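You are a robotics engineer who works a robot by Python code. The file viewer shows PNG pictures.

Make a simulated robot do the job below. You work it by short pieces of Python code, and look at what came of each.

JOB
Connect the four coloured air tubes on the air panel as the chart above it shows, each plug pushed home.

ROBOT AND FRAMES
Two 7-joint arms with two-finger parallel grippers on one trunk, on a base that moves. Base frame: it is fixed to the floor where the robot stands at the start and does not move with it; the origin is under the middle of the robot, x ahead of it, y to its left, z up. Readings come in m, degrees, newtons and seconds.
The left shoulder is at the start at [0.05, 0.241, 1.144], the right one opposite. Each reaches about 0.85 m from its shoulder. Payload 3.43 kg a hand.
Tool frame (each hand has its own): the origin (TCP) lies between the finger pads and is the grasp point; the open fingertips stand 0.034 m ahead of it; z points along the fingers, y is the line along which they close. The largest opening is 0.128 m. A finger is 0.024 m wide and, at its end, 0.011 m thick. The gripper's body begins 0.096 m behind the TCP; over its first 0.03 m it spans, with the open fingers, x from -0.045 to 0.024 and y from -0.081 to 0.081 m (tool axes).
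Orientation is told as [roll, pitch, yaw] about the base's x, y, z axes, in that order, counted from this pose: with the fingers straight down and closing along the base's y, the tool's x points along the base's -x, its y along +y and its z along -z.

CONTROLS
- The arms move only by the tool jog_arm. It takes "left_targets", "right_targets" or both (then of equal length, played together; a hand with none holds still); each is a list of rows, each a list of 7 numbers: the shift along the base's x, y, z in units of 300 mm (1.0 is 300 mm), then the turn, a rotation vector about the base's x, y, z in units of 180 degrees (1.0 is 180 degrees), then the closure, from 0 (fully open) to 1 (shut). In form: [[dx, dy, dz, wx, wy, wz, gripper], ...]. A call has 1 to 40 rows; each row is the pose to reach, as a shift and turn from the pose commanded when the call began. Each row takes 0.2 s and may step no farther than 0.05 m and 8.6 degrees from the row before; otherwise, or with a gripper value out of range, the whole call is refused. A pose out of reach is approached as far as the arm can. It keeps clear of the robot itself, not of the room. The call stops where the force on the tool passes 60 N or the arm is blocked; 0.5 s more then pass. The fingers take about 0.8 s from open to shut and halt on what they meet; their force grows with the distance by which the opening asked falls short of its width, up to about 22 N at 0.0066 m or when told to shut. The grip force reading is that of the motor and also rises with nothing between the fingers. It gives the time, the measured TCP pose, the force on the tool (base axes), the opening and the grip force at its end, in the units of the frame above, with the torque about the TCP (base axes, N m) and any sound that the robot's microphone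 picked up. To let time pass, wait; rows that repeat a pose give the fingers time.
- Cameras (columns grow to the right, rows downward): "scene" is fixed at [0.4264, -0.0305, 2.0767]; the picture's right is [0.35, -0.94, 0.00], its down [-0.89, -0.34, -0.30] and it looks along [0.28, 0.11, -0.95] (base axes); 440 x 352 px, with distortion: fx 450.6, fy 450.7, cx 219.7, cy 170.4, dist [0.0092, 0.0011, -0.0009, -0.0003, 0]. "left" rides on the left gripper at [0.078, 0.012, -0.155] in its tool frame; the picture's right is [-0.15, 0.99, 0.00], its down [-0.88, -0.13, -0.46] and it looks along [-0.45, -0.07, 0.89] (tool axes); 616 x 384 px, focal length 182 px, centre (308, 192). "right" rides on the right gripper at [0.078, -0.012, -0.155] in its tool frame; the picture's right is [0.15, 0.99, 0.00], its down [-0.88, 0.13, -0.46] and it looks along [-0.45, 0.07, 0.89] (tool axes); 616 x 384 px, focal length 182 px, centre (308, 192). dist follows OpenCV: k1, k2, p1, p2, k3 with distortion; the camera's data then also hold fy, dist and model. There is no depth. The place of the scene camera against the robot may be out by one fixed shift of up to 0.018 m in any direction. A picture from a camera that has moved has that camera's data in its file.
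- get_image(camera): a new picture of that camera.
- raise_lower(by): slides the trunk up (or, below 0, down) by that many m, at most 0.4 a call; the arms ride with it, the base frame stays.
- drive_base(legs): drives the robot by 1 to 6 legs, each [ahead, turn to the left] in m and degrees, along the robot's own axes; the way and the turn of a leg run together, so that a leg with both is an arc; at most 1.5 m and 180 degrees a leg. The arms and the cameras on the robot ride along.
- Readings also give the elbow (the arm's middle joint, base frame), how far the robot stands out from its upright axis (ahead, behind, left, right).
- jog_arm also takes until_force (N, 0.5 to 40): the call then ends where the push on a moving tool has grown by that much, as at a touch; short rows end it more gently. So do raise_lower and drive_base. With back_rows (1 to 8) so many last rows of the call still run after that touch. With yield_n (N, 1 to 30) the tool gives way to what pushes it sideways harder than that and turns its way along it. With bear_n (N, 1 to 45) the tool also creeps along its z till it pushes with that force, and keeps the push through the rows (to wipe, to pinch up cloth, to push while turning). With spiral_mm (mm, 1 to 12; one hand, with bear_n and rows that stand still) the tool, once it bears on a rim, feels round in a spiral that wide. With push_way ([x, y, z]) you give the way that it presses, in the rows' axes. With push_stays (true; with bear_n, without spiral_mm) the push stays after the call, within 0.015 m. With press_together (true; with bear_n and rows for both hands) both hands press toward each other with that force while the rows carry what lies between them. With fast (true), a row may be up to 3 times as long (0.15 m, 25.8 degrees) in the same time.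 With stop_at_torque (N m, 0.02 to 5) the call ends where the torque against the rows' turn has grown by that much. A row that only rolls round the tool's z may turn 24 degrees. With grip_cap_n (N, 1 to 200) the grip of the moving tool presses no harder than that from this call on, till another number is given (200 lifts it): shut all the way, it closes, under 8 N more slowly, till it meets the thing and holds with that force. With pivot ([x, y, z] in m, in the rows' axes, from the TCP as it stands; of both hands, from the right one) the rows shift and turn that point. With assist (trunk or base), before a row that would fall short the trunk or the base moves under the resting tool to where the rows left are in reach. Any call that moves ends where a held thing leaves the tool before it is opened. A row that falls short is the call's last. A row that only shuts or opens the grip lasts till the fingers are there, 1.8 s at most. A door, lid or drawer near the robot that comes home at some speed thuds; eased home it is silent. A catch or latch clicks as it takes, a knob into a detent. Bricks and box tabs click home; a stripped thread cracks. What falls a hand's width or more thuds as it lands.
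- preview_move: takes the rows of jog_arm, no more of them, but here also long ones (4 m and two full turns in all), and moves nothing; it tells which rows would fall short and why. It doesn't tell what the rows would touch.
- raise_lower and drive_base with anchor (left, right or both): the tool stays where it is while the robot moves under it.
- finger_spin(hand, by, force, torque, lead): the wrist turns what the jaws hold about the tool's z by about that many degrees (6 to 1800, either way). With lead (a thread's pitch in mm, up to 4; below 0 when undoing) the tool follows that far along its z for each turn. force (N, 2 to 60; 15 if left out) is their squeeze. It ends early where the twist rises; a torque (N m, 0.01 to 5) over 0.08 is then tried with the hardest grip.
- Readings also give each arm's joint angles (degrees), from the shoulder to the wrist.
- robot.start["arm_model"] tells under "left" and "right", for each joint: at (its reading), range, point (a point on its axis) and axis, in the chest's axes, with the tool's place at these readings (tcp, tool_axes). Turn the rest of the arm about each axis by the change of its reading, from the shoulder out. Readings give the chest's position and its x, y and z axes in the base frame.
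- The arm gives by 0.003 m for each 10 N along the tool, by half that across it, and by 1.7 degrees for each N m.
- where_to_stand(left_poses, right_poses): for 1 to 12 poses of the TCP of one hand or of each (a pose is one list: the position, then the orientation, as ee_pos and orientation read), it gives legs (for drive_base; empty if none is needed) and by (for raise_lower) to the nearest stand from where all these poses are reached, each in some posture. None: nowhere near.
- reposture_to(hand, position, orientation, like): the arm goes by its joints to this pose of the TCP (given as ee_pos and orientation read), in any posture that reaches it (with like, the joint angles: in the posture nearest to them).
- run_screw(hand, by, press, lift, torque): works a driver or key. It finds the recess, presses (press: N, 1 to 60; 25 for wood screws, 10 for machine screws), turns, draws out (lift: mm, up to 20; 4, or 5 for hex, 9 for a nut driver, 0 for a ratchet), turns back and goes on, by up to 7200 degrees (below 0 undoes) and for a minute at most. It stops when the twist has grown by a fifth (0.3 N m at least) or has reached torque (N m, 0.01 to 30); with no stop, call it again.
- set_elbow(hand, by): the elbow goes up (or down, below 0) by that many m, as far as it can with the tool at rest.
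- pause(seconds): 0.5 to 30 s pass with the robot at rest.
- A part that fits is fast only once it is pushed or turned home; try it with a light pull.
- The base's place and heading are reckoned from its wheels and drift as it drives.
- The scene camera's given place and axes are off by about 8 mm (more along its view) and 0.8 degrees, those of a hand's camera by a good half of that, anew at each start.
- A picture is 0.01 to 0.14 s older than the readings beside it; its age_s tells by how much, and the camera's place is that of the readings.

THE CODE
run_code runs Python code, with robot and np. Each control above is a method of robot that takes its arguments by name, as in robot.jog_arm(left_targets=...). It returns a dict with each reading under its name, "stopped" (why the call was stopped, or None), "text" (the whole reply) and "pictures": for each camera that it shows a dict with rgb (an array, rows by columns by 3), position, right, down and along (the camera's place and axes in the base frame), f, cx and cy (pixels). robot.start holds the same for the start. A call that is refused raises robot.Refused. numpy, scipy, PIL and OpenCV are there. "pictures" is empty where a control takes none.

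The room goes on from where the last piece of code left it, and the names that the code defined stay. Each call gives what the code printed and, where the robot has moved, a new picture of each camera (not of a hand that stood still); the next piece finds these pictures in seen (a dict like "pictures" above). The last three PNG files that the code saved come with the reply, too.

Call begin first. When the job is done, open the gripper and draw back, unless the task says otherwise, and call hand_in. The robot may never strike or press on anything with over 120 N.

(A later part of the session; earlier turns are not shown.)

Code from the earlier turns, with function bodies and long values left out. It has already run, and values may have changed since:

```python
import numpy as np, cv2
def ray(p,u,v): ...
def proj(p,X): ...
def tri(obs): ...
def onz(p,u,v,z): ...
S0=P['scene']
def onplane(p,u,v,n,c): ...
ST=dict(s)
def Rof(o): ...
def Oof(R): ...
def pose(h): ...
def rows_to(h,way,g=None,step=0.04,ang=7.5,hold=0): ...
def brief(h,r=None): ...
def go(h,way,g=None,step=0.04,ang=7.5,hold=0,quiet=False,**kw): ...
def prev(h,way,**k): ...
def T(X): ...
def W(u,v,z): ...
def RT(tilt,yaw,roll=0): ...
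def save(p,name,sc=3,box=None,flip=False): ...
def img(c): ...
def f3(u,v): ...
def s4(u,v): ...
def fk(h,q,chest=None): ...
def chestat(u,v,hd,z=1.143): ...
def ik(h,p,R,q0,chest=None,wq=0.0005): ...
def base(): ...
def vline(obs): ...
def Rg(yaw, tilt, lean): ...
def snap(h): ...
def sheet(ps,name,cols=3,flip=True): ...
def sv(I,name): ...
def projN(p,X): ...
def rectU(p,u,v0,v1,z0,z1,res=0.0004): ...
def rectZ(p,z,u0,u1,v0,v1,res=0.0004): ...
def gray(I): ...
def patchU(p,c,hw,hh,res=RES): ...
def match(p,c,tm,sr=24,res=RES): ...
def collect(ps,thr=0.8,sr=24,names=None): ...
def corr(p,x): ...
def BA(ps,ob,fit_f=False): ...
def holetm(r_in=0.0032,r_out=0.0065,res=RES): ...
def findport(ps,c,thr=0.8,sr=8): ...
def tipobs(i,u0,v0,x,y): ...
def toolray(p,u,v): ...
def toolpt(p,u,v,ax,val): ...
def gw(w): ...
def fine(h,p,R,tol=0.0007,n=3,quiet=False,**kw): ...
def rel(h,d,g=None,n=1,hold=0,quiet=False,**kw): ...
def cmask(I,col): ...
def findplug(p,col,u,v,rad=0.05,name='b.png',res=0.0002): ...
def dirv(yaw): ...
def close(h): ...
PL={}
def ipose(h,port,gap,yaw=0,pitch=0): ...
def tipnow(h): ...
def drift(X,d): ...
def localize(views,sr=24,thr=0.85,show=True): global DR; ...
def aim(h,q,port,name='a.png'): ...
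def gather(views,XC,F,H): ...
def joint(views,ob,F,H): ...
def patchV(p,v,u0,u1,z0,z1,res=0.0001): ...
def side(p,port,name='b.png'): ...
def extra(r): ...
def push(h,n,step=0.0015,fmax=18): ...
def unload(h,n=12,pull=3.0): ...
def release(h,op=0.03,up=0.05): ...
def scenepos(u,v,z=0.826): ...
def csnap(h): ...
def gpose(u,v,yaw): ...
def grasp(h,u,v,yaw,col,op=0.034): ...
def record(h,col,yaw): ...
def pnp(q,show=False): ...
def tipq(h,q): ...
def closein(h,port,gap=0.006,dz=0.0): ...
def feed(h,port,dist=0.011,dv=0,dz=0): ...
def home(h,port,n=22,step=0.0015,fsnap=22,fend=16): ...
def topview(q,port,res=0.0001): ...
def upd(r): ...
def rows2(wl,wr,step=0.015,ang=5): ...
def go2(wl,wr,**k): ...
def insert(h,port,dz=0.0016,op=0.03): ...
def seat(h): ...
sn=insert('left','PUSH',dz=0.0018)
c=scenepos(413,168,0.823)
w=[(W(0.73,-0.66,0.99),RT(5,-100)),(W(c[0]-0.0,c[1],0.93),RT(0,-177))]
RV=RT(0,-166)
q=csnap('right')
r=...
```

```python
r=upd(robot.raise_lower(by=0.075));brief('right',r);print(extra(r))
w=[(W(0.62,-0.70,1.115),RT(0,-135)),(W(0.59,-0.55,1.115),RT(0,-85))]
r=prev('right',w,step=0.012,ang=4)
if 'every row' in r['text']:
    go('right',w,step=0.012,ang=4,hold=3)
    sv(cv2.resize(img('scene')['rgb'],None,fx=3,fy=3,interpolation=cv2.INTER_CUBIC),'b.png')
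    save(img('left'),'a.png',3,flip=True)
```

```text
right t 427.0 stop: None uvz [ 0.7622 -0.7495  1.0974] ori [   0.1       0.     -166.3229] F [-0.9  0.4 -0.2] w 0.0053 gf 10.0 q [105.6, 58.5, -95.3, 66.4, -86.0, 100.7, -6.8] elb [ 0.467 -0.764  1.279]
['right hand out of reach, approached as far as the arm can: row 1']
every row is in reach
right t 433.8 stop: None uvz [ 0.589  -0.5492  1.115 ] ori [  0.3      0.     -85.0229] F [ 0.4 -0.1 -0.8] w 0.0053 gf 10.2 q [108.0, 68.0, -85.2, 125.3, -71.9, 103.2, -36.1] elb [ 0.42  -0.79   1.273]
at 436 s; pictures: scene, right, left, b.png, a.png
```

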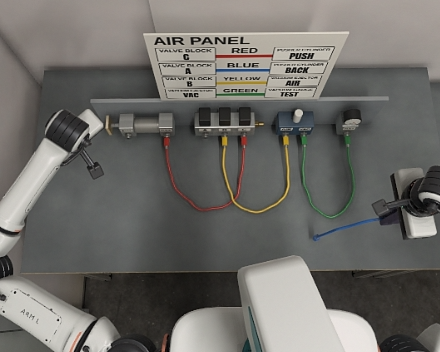

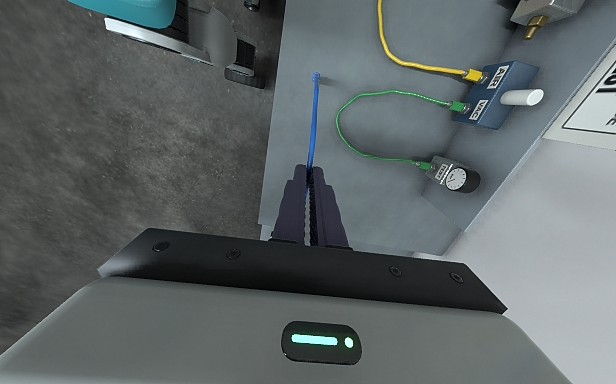

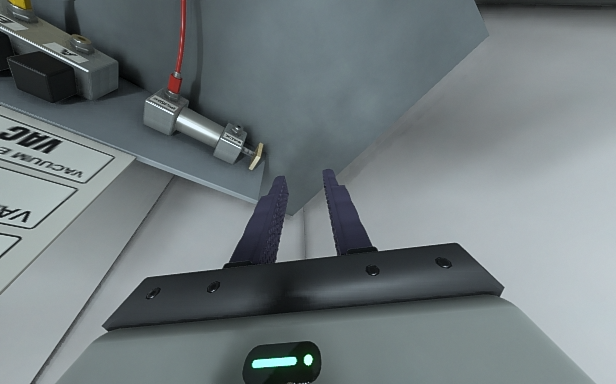

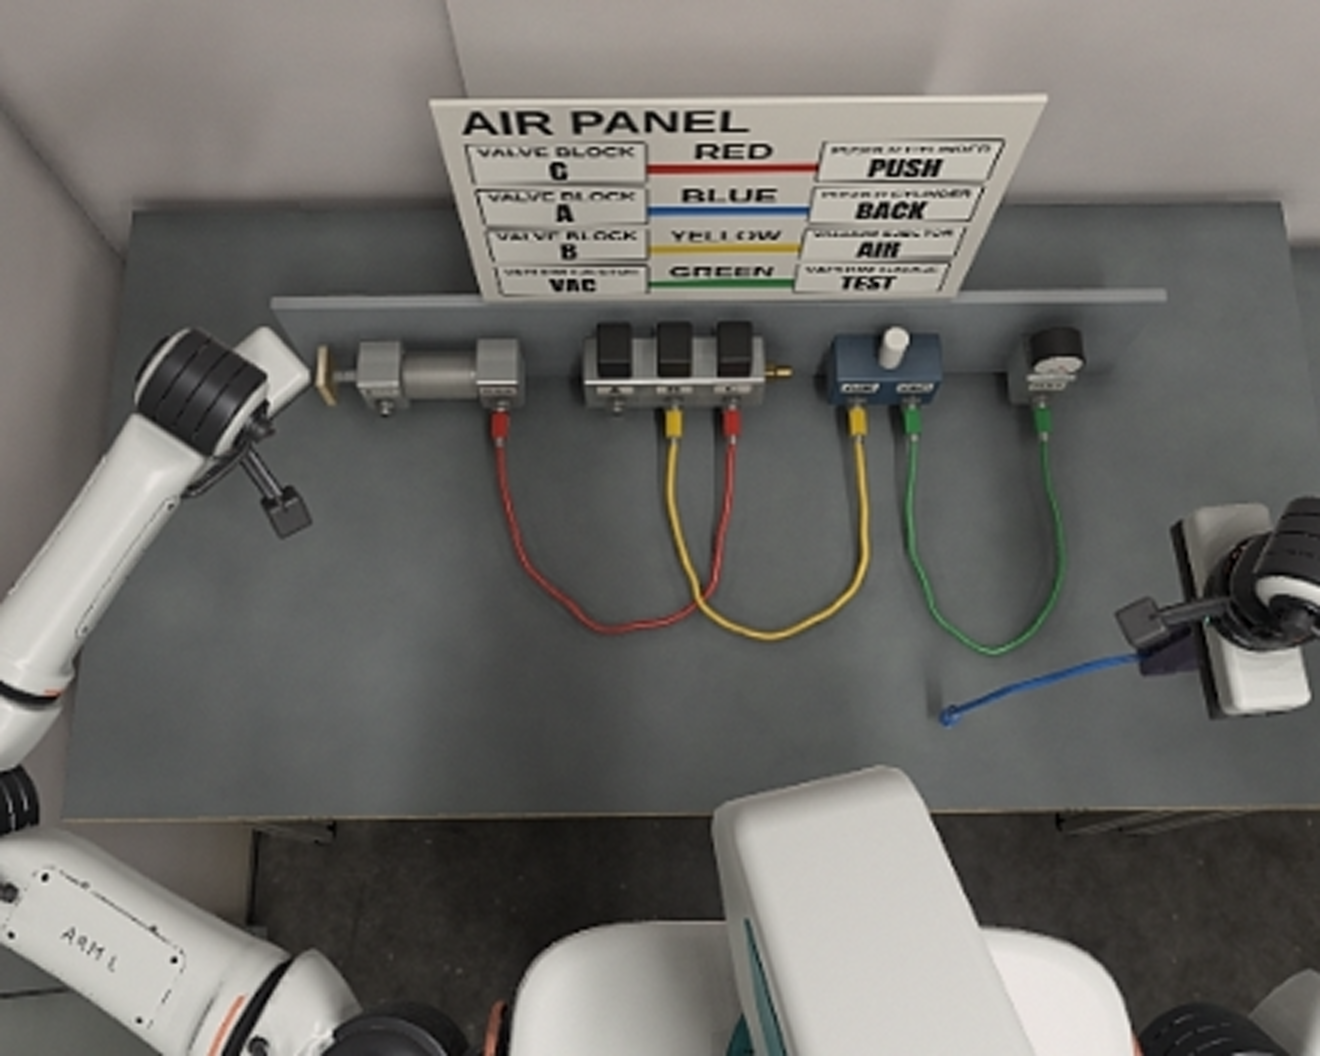

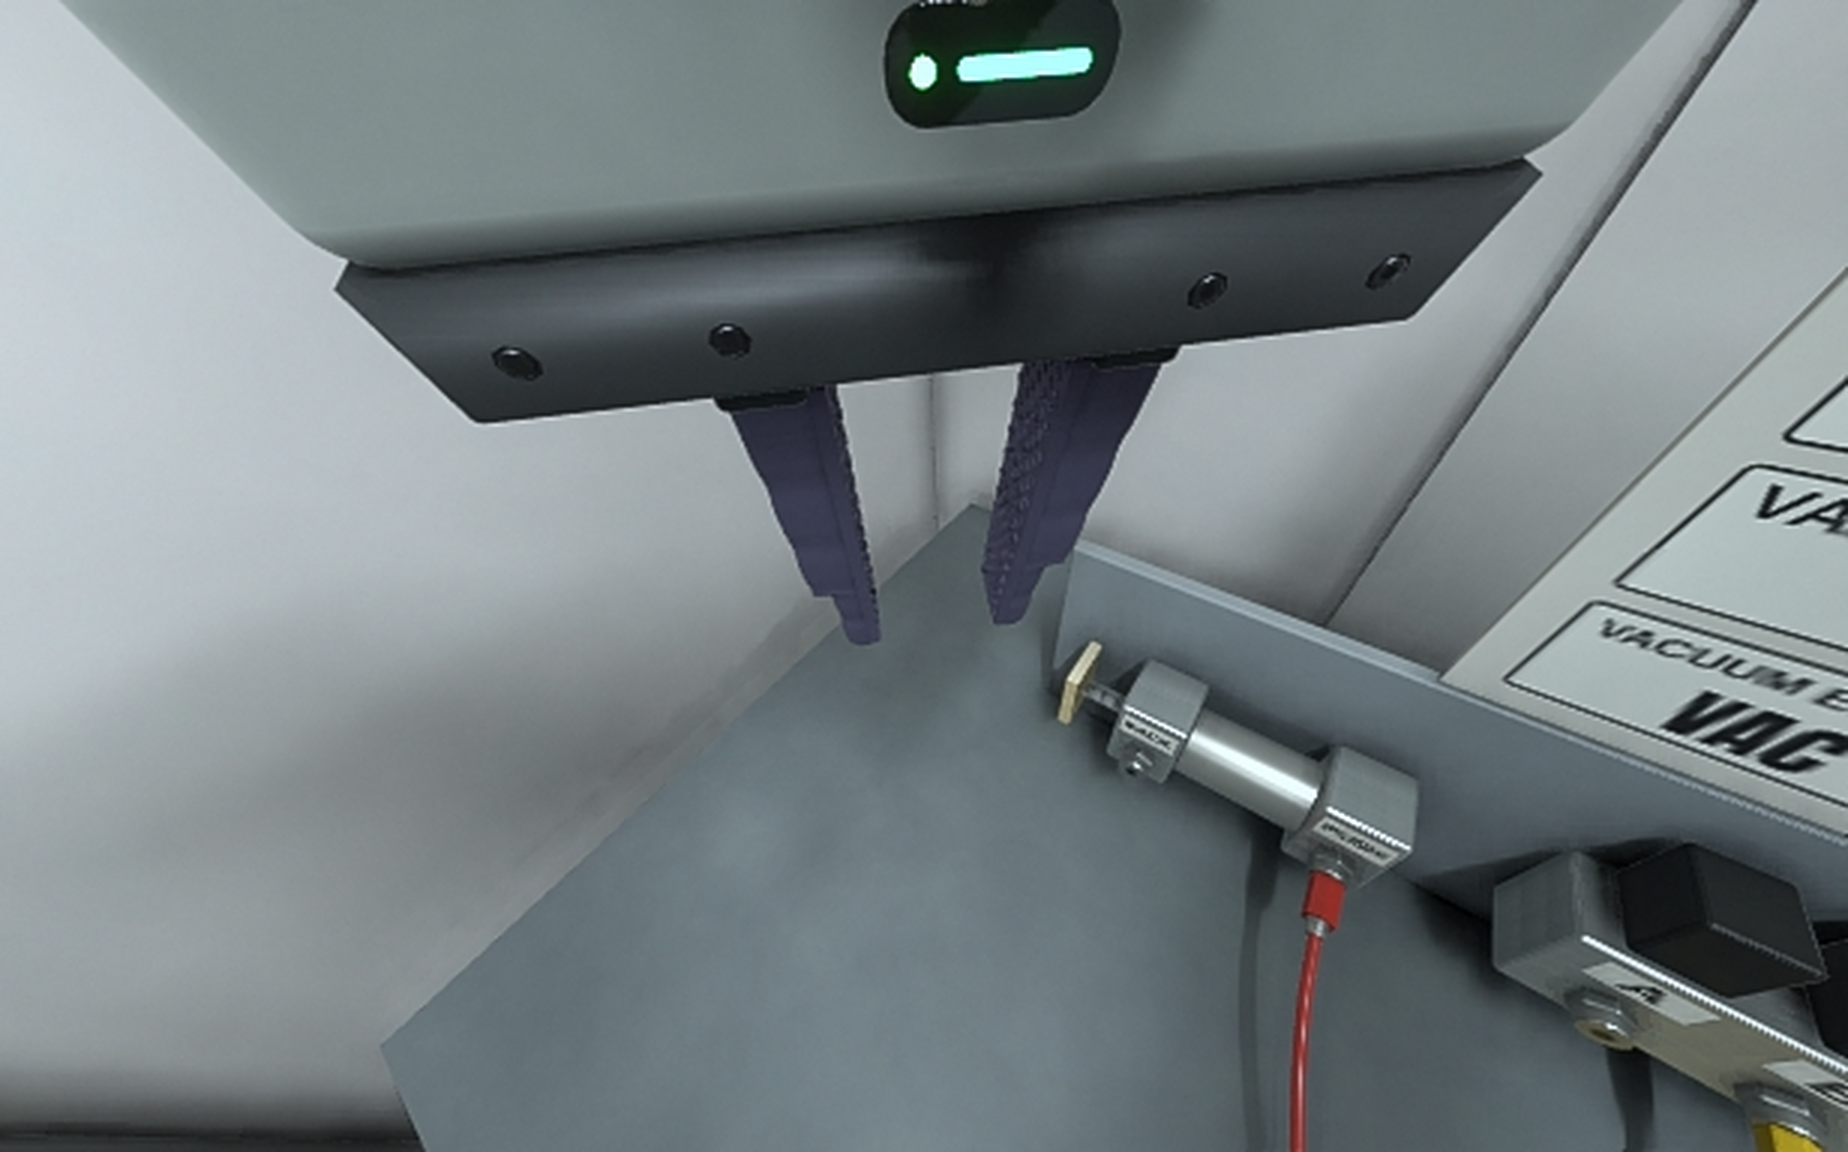

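```python
w=[(W(0.585,-0.26,1.115),RT(20,-88))]
r=prev('right',w,step=0.012,ang=4)
if 'every row' in r['text']:
    go('right',w,step=0.012,ang=4,hold=4)
    go('left',[(W(0.70,0.10,0.99),RT(35,-30))],step=0.025,hold=2,g=0.0)
    ql=csnap('left');save(ql,'a.png',3,flip=True)
```

```text
every row is in reach
right t 443.0 stop: None uvz [ 0.5863 -0.2609  1.1146] ori [  0.     -20.1    -87.8229] F [-1.   0.2 -0.7] w 0.0053 gf 10.3 q [119.2, -2.8, -97.6, 93.6, -61.5, 100.4, -1.3] elb [ 0.569 -0.478  1.379]
left t 445.9 stop: None uvz [0.706  0.1033 1.    ] ori [ -1.1    -33.9    -22.5229] F [ 0.3 -0.3  0.4] w 0.1279 gf 0.2 q [76.8, 92.8, -83.6, 120.8, -96.1, 50.0, -172.6] elb [0.316 0.287 1.229]
at 446 s; pictures: scene, right, left, a.png
```

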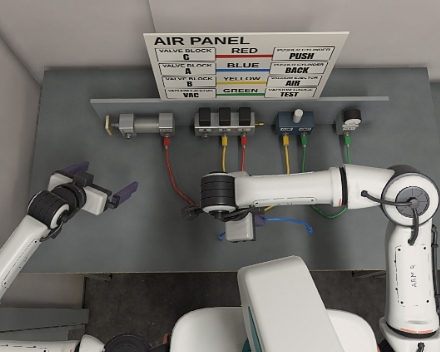

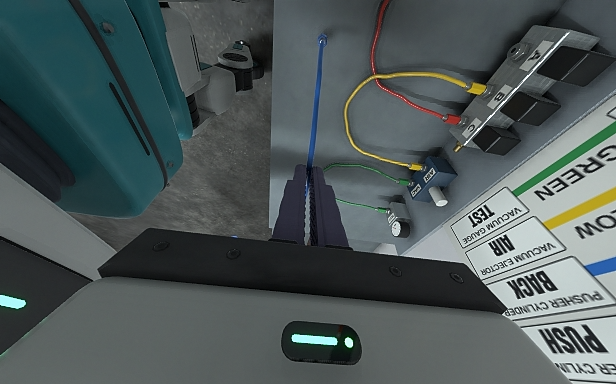

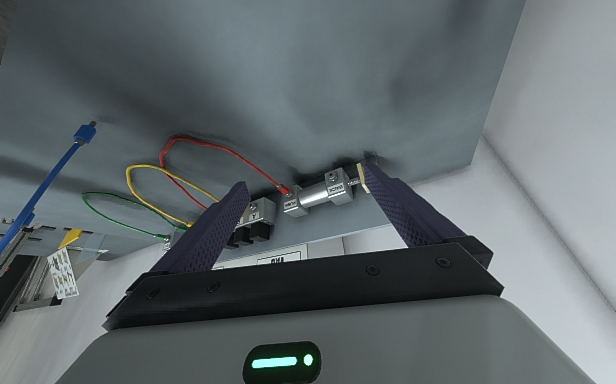

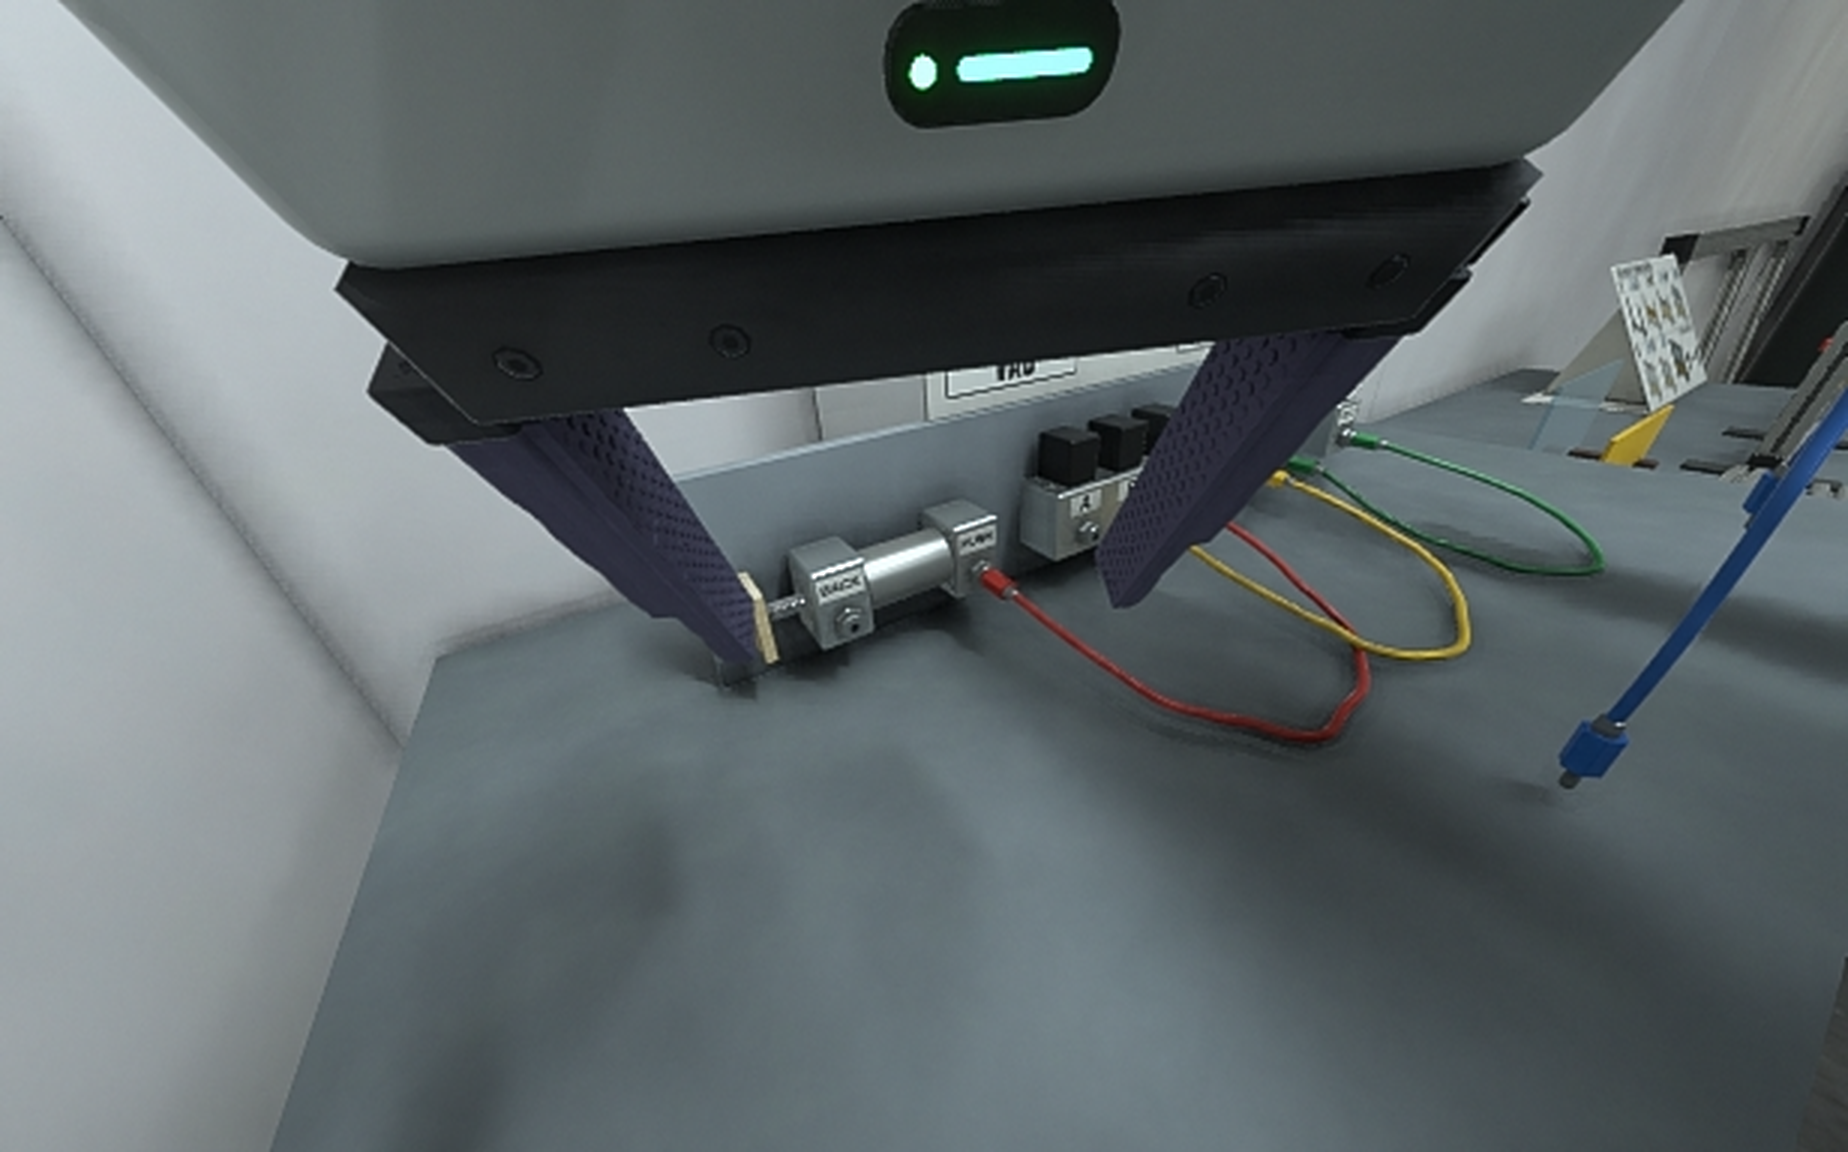

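```python
X,e=tri([(ql,92,123),(csnap('right'),322,37),(S0,220,237)]);print(T(X),e)
go('left',[(W(0.71,0.10,1.0),RT(30,-5))],step=0.025,hold=1)
w=[(W(0.585,-0.275,1.095),RT(20,-88)),(W(0.58,-0.35,1.03),RT(20,-88)),(W(0.575,-0.385,0.97),RT(15,-88))]
r=prev('right',w,step=0.008,ang=3)
if 'every row' in r['text']:
    go('right',w,step=0.008,ang=3,hold=2)
    ql=csnap('left');save(ql,'a.png',4,(0,20,280,300),flip=True)
```

```text
[ 0.5833 -0.1827  0.833 ] [0.0003, 0.0027, 0.0029]
left t 447.4 stop: None uvz [0.7095 0.1013 1.0021] ori [  0.     -29.9     -4.9229] F [-0.1  0.3 -0.3] w 0.1279 gf 0.1 q [77.1, 87.1, -81.5, 124.8, -111.3, 62.3, -141.2] elb [0.345 0.285 1.226]
every row is in reach
right t 453.7 stop: None uvz [ 0.5727 -0.3844  0.9695] ori [ -0.2    -15.2    -87.9229] F [ 0.9 -0.  -0.1] w 0.0053 gf 9.5 q [108.6, 19.5, -114.1, 121.9, -82.3, 81.3, 3.9] elb [ 0.584 -0.598  1.318]
at 454 s; pictures: scene, right, left, a.png
```

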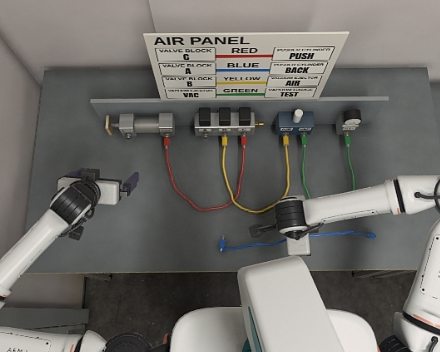

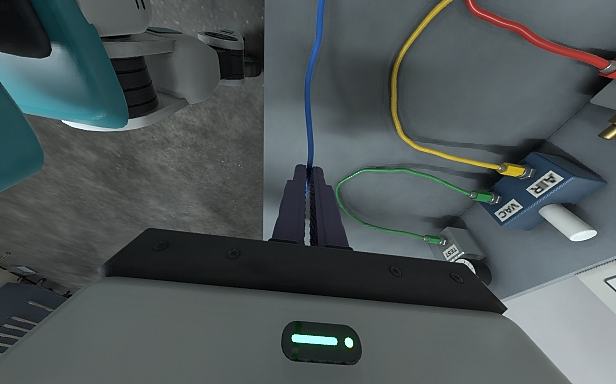

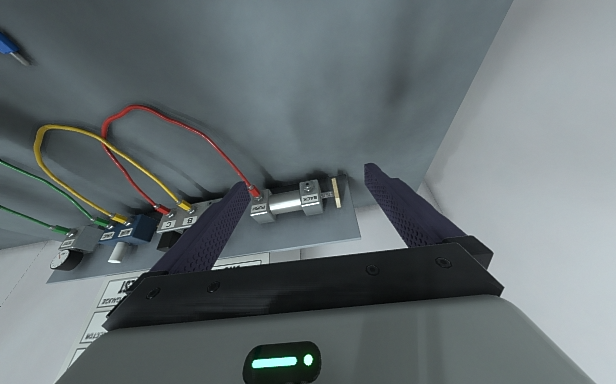

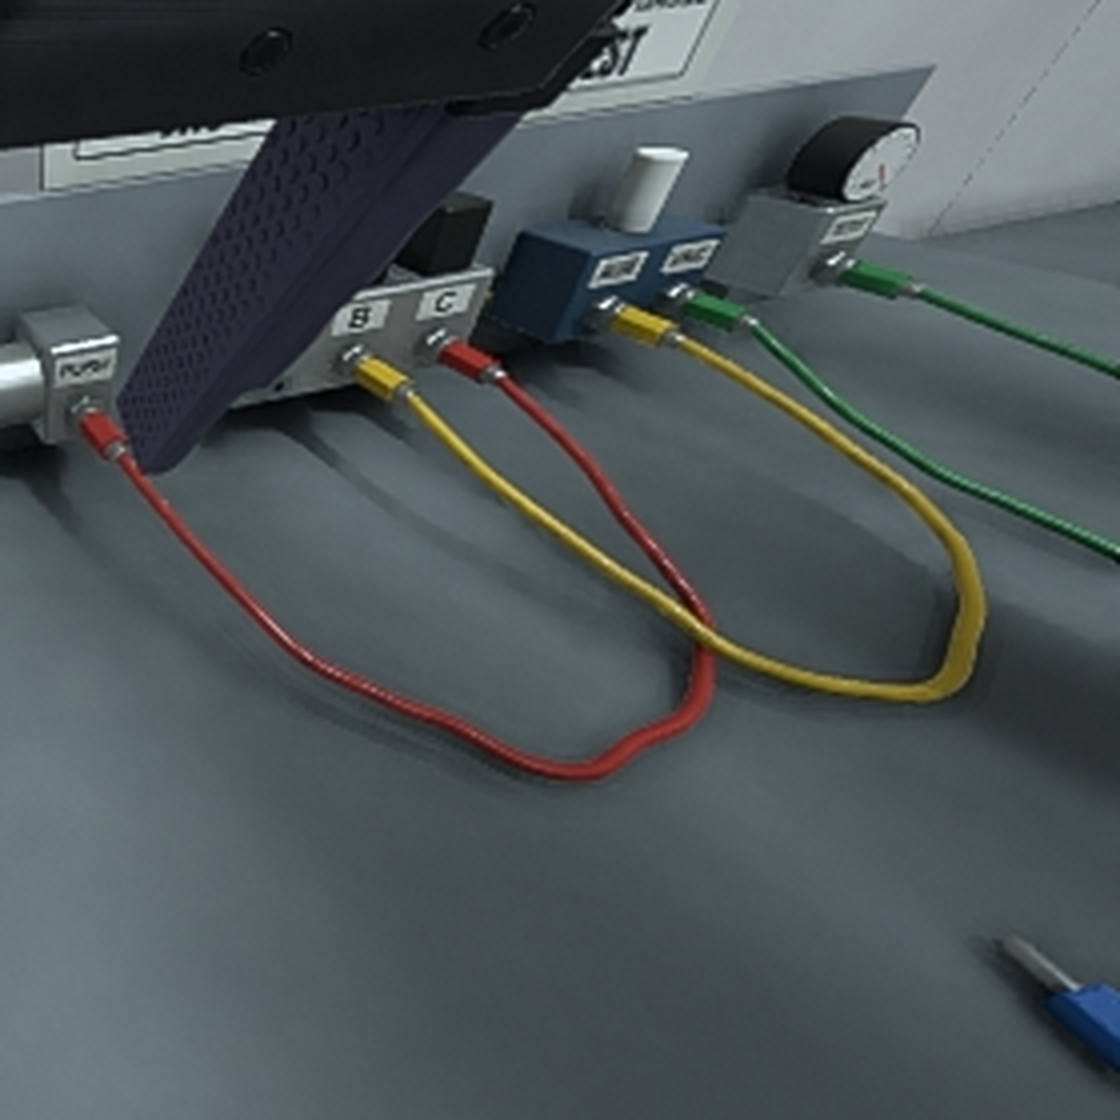

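```python
w=[(W(0.58,-0.415,0.90),RT(5,-88)),(W(0.58,-0.425,0.864),RT(0,-88))]
r=prev('right',w,step=0.008,ang=3)
if 'every row' in r['text']:
    go('right',w,step=0.008,ang=3,hold=1)
    go('right',[(W(0.58,-0.425,0.854),RT(0,-88))],step=0.0015,until_force=2.5)
    rel('right',[0,0,0],g=gw(0.034),hold=2,grip_cap_n=200,quiet=True)
    go('right',[(W(0.58,-0.43,0.92),RT(0,-88)),(W(0.60,-0.58,1.0),RT(15,-90))],step=0.02,hold=1)
    r=upd(robot.raise_lower(by=-0.055));print(extra(r),r['chest position']);brief('left');brief('right')
    sv(cv2.resize(img('scene')['rgb'],None,fx=3,fy=3,interpolation=cv2.INTER_CUBIC),'b.png')
```

```text
every row is in reach
right t 457.5 stop: None uvz [ 0.5801 -0.4255  0.8638] ori [  0.       0.     -87.8229] F [0.5 0.8 0.2] w 0.0053 gf 9.3 q [97.7, 36.9, -125.7, 124.3, -103.3, 61.1, -4.1] elb [ 0.552 -0.684  1.249]
right t 459.3 stop: None uvz [ 0.5818 -0.4243  0.8552] ori [  0.1      0.     -88.4229] F [ 0.4  0.  -0.3] w 0.0053 gf 9.3 q [96.2, 36.3, -126.0, 123.3, -104.6, 60.5, -3.2] elb [ 0.558 -0.684  1.244]
right t 463.5 stop: None uvz [ 0.6004 -0.5787  0.9999] ori [ -0.3    -14.8    -89.7229] F [ 0.6 -0.8 -0.9] w 0.0346 gf 0.0 q [119.2, 59.3, -123.4, 128.0, -89.7, 88.5, -26.6] elb [ 0.451 -0.766  1.307]
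[] [0.3293, -0.1567, 1.1764]
left t 464.8 stop: None uvz [0.7097 0.1016 0.9469] ori [ -0.2    -30.      -5.0229] F [1.  0.1 0.5] w 0.1279 gf 0.1 q [79.0, 87.1, -83.8, 124.7, -111.3, 61.9, -141.3] elb [0.345 0.285 1.17 ]
right t 464.8 stop: None uvz [ 0.5995 -0.5801  0.9461] ori [ -0.2    -14.9    -89.7229] F [-0.4  0.7 -0.5] w 0.0346 gf 0.1 q [118.5, 59.5, -123.0, 128.1, -90.2, 88.6, -26.4] elb [ 0.454 -0.768  1.251]
at 465 s; pictures: scene, right, left, b.png
```

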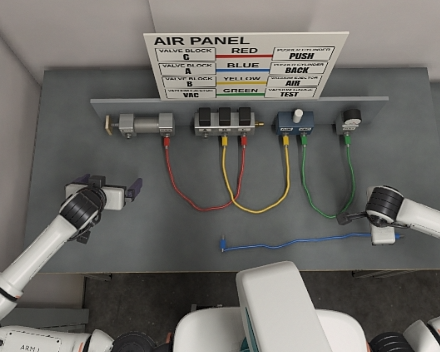

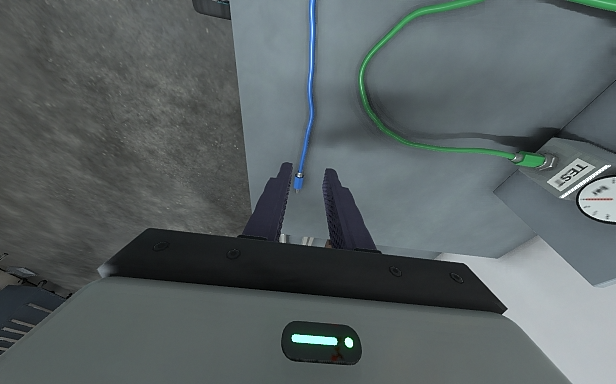

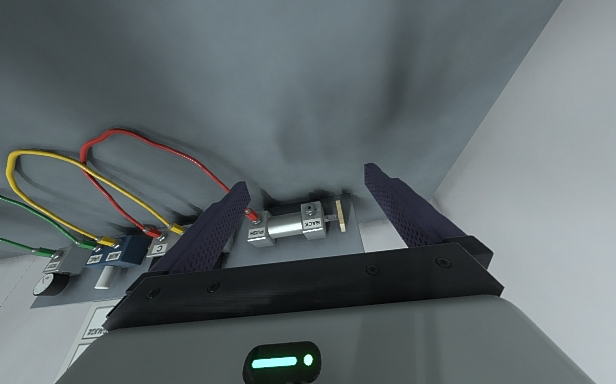

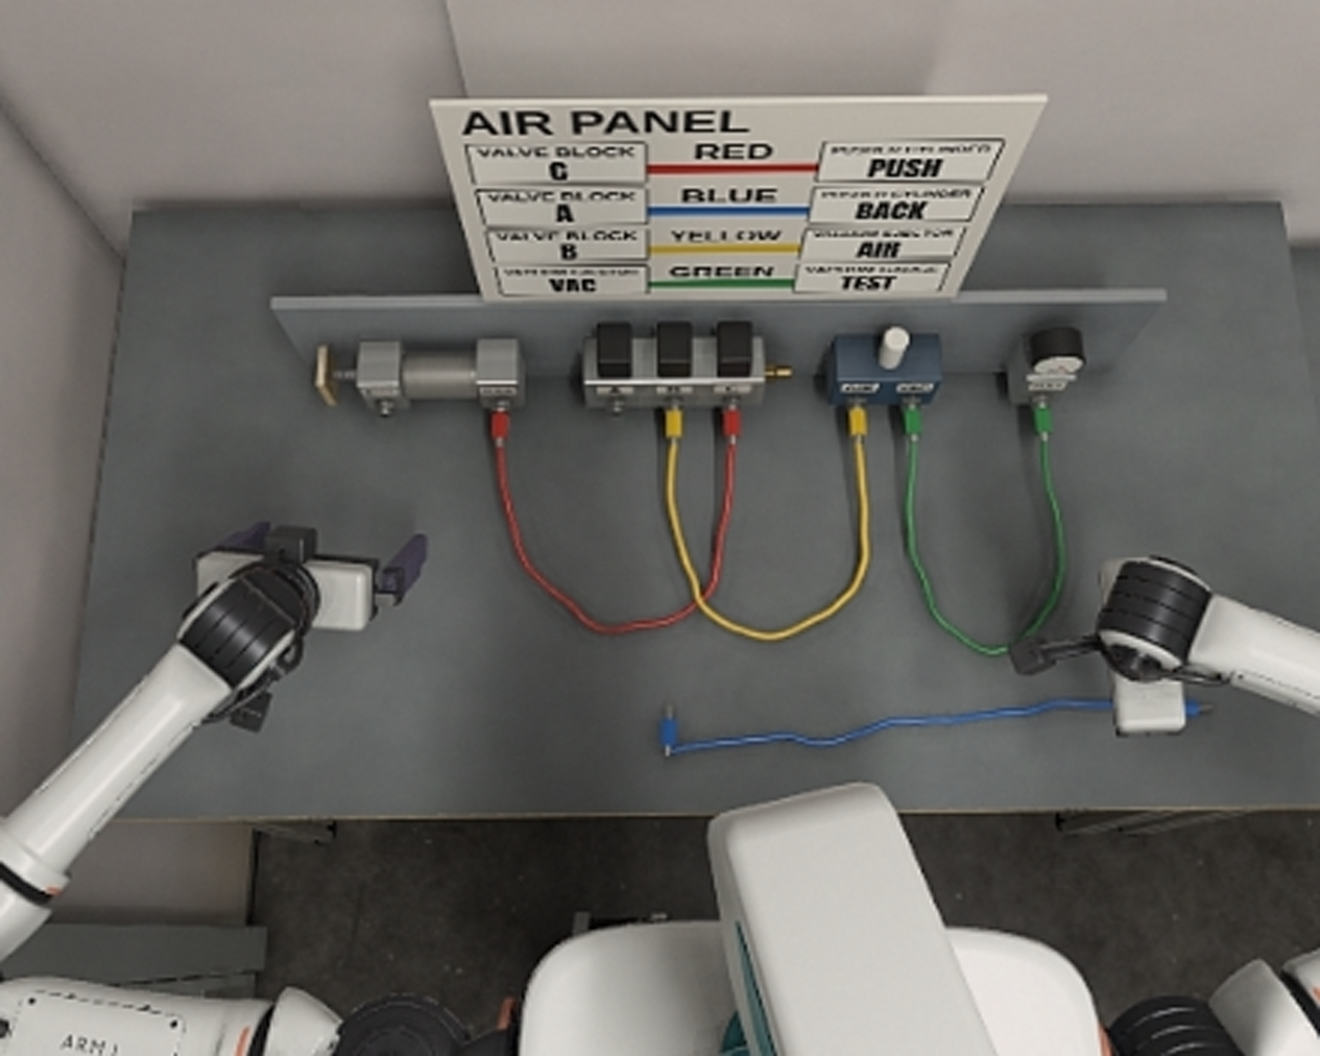

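```python
c=T(onz(seen['right'],299,184,0.826));print(c)
go('right',[(W(c[0],c[1]-0.005,0.92),RT(15,-88))],step=0.02,hold=2)
q=csnap('right');o=findplug(q,'blue',c[0],c[1],name='a.png')
```

```text
[ 0.5917 -0.6714  0.826 ]
right t 466.4 stop: None uvz [ 0.5916 -0.6752  0.9187] ori [ -0.2    -14.9    -88.2229] F [0.2 0.5 0. ] w 0.0346 gf 0.0 q [116.2, 78.3, -124.3, 125.6, -101.5, 90.6, -46.0] elb [ 0.37  -0.805  1.197]
blue u,v,yaw(mod180),len,wid (np.float64(0.5928), np.float64(-0.6667), 90.0, 0.0256, 0.0156)
at 466 s; pictures: scene, right, a.png
```

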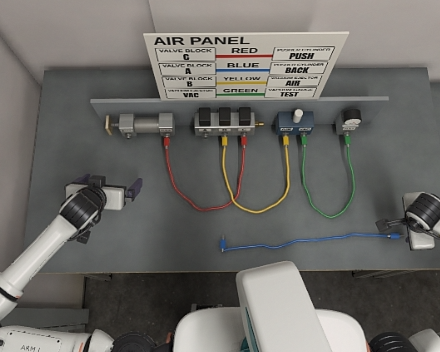

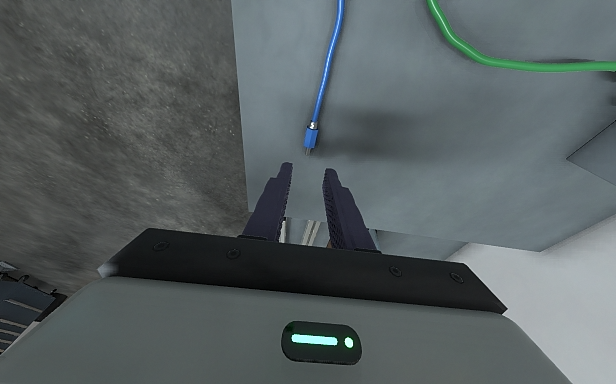

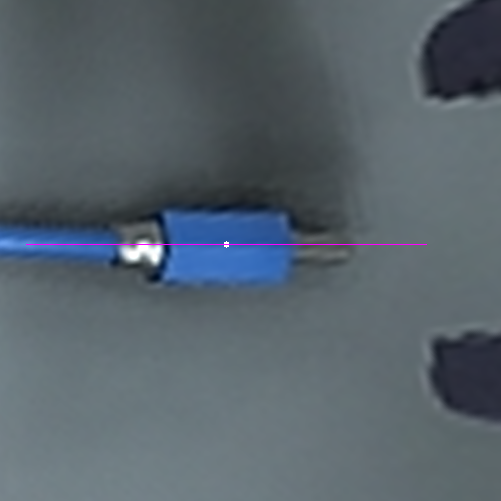

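```python
q=grasp('right',o[0],o[1],-90.5,'blue');seat('right')
q=close('right');record('right','blue',-90.5)
if ST['right_gripper_width']>0.013:
    r=rel('right',W(0,0,0.008),n=2,quiet=True)
    r=rel('right',W(0.003,-0.04,0),n=8,hold=1)
    save(img('scene'),'a.png',8,(190,200,330,280))
```

```text
right t 470.7 stop: None uvz [ 0.5942 -0.6504  0.8578] ori [  0.1    -15.2    -90.8229] F [ 0.2 -0.2 -0.9] w 0.0346 gf 0.0 q [101.5, 72.0, -122.6, 124.0, -108.9, 82.3, -35.2] elb [ 0.405 -0.797  1.192]
err mm [1.3 1.9 0.8]
blue u,v,yaw(mod180),len,wid (np.float64(0.5916), np.float64(-0.6687), 90.0, 0.0266, 0.016)
detected centre in tool [-0.0093 -0.0031  0.0344]
right t 472.1 stop: stopped in row 4 (right hand): the force on the tool changed by as much as was asked; the commanded pose now lies on the row's line, as far along as the tool got uvz [ 0.5944 -0.6508  0.8574] ori [  0.     -15.2    -90.8229] F [-0.7  0.2  0.9] w 0.0346 gf 0.0 q [101.3, 72.0, -122.5, 124.0, -108.9, 82.2, -35.3] elb [ 0.405 -0.797  1.192]
right t 474.1 stop: None uvz [ 0.5944 -0.6528  0.8561] ori [  0.2    -14.7    -90.7229] F [ 0.2  0.3 -0.3] w 0.0147 gf 22.3 q [101.4, 72.4, -122.4, 123.9, -108.7, 81.9, -35.9] elb [ 0.404 -0.799  1.188]
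blue u,v,yaw(mod180),len,wid (np.float64(0.5949), np.float64(-0.6699), -94.2, 0.0271, 0.0151)
detected centre in tool [-0.0087  0.0002  0.0331]
(array([-0.0044,  0.0002,  0.0319]), array([-0.9659,  0.    ,  0.2588]))
right t 476.7 stop: None uvz [ 0.5975 -0.6921  0.863 ] ori [  0.2    -14.6    -90.7229] F [ 0.5  1.2 -1.2] w 0.0147 gf 22.0 q [102.5, 78.5, -121.3, 120.9, -108.7, 82.5, -44.9] elb [ 0.372 -0.811  1.186]
at 477 s; pictures: scene, right, c.png, b.png, a.png
```

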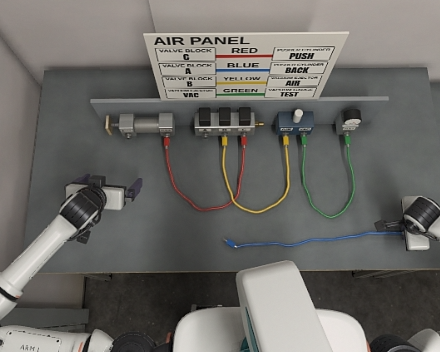

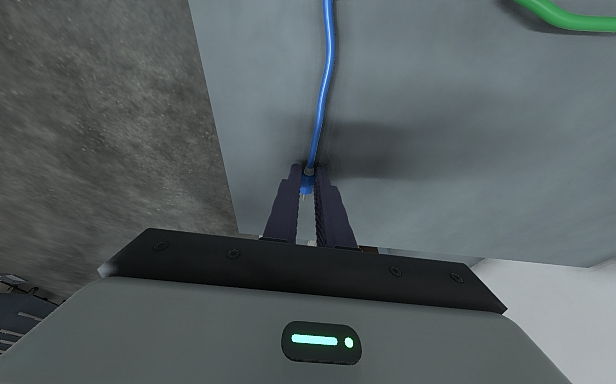

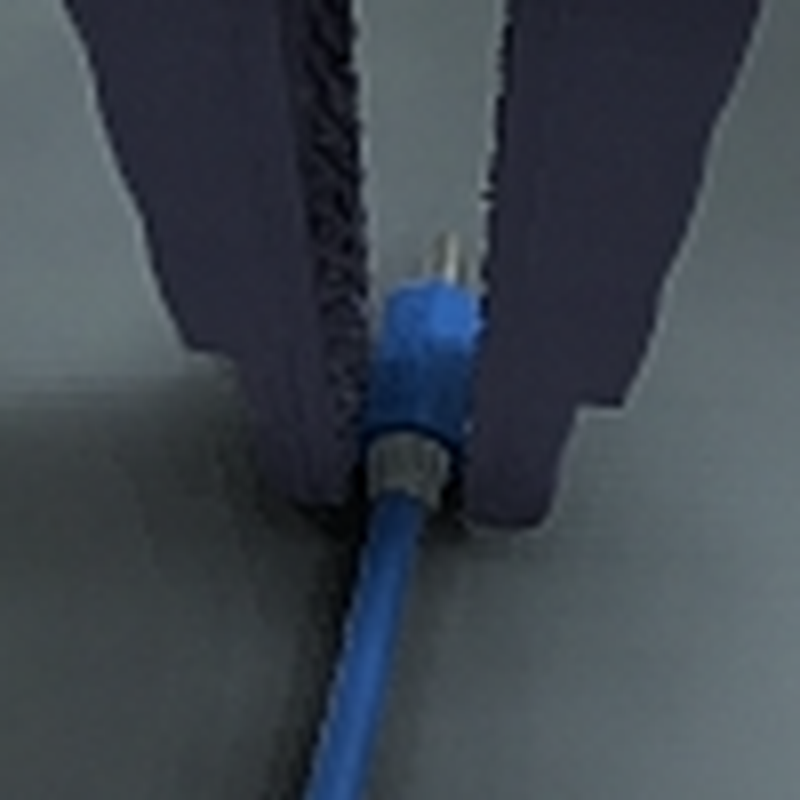

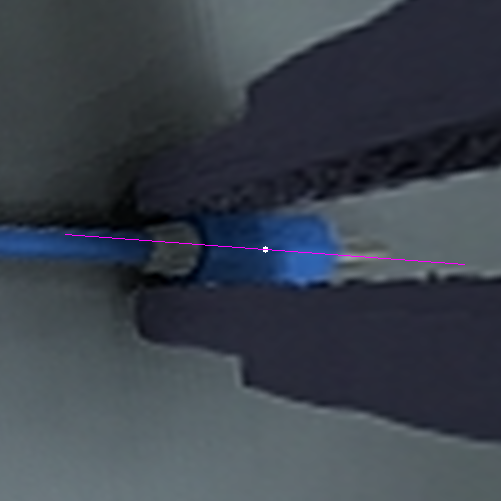

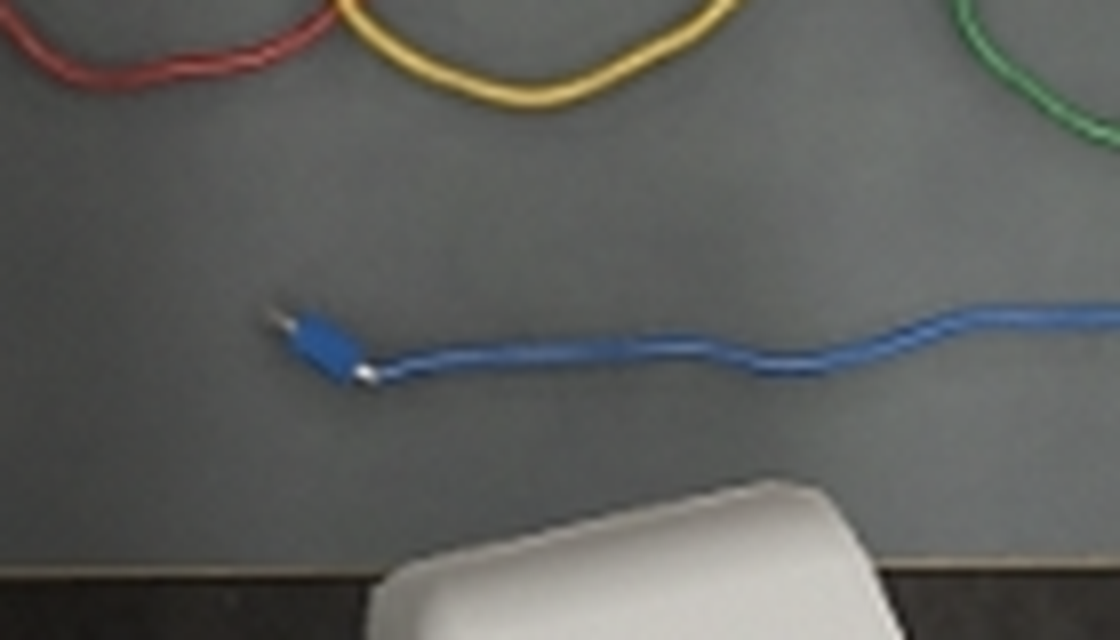

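```python
c=scenepos(190+325/8-.44,200+348/8-.44);print(c)
w=[(W(0.64,-0.05,0.97),RT(20,30)),(W(c[0]+0.003,c[1]+0.005,0.92),RT(15,55))]
r=prev('left',w)
if 'every row' in r['text']:
    go('left',w,g=gw(0.036),step=0.02,hold=2)
    q=csnap('left');o=findplug(q,'blue',c[0],c[1])
```

```text
[ 0.5701 -0.2119  0.826 ]
every row is in reach
left t 480.8 stop: None uvz [ 0.5729 -0.2069  0.9193] ori [  0.2    -15.1     55.1771] F [-0.1  0.4 -0.1] w 0.0353 gf 0.0 q [89.2, 15.0, -95.9, 121.7, -98.1, 99.7, -17.2] elb [0.61  0.031 1.175]
blue u,v,yaw(mod180),len,wid (np.float64(0.5699), np.float64(-0.2126), -119.5, 0.0252, 0.0149)
at 481 s; pictures: scene, left, b.png
```

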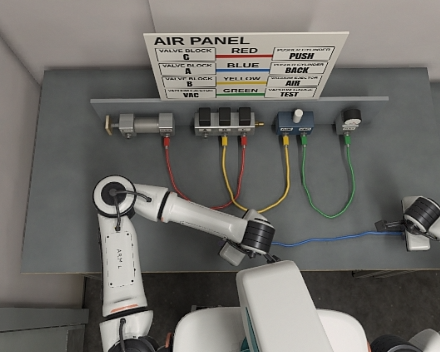

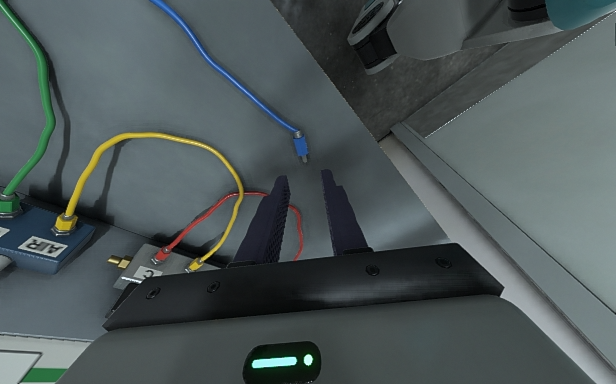

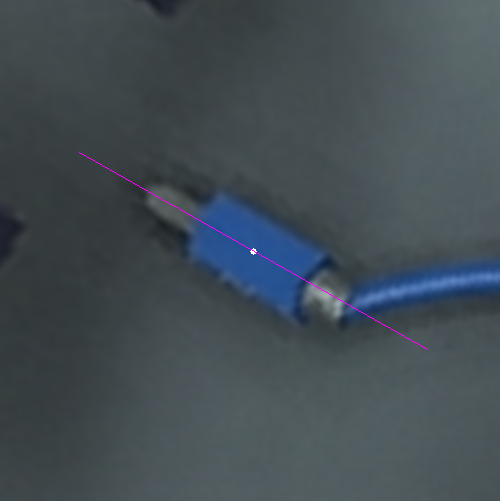

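```python
q=grasp('left',o[0],o[1],60,'blue',op=0.028);seat('left')
q=close('left');record('left','blue',60)
if ST['left_gripper_width']>0.013:
    al,Bl=pose('left');ar,Br=pose('right')
    ok=go2([(al+W(0.005,-0.005,0.05),Bl),(W(0.60,-0.12,0.96),RT(15,62)),(W(0.61,0.06,0.965),RT(15,62))],[(ar+W(0,0.02,0.045),Br),(W(0.60,-0.53,0.96),RT(15,-80)),(W(0.61,-0.33,0.965),RT(15,-70))],step=0.014)
    sv(cv2.resize(img('scene')['rgb'],None,fx=3,fy=3,interpolation=cv2.INTER_CUBIC),'a.png')
```

```text
left t 485.1 stop: None uvz [ 0.5612 -0.2262  0.8589] ori [  0.     -15.      60.1771] F [ 0.1 -0.5  0.4] w 0.0277 gf 0.0 q [82.5, 10.3, -102.6, 117.0, -105.9, 95.9, -10.3] elb [0.61  0.007 1.138]
err mm [-1.5 -1.1  1.9]
blue u,v,yaw(mod180),len,wid (np.float64(0.573), np.float64(-0.2122), -115.0, 0.0255, 0.0156)
detected centre in tool [-0.0088 -0.0009  0.0345]
left t 486.3 stop: stopped in row 4 (left hand): the force on the tool changed by as much as was asked; the commanded pose now lies on the row's line, as far along as the tool got uvz [ 0.5621 -0.225   0.8563] ori [  0.     -15.      60.1771] F [0.2 0.3 0.1] w 0.0277 gf 0.0 q [82.4, 10.3, -102.8, 117.0, -106.0, 95.7, -10.3] elb [0.61  0.007 1.133]
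left t 488.4 stop: None uvz [ 0.5622 -0.225   0.8563] ori [  0.     -15.      60.1771] F [0.2 1.1 0.4] w 0.0149 gf 21.3 q [82.4, 10.3, -102.8, 117.0, -106.0, 95.7, -10.3] elb [0.61  0.007 1.133]
blue u,v,yaw(mod180),len,wid (np.float64(0.5725), np.float64(-0.2132), -124.5, 0.0256, 0.0144)
detected centre in tool [-0.0079  0.0001  0.0317]
(array([-0.0035,  0.0001,  0.0305]), array([-0.9659,  0.    ,  0.2588]))
left t 495.0 stop: None uvz [0.6098 0.0597 0.9648] ori [  0.     -15.      61.9771] F [ 0.6  1.  -0.9] w 0.0149 gf 21.6 q [98.7, 72.4, -97.4, 133.8, -100.0, 97.1, -56.6] elb [0.424 0.263 1.198]
right t 495.0 stop: None uvz [ 0.6087 -0.3286  0.9641] ori [  0.3    -15.     -70.3229] F [-0.5 -0.5  0.9] w 0.0147 gf 21.7 q [103.4, 13.8, -100.9, 112.5, -84.6, 92.6, -13.9] elb [ 0.597 -0.569  1.25 ]
[]
at 495 s; pictures: scene, right, left, c.png, b.png, a.png
```

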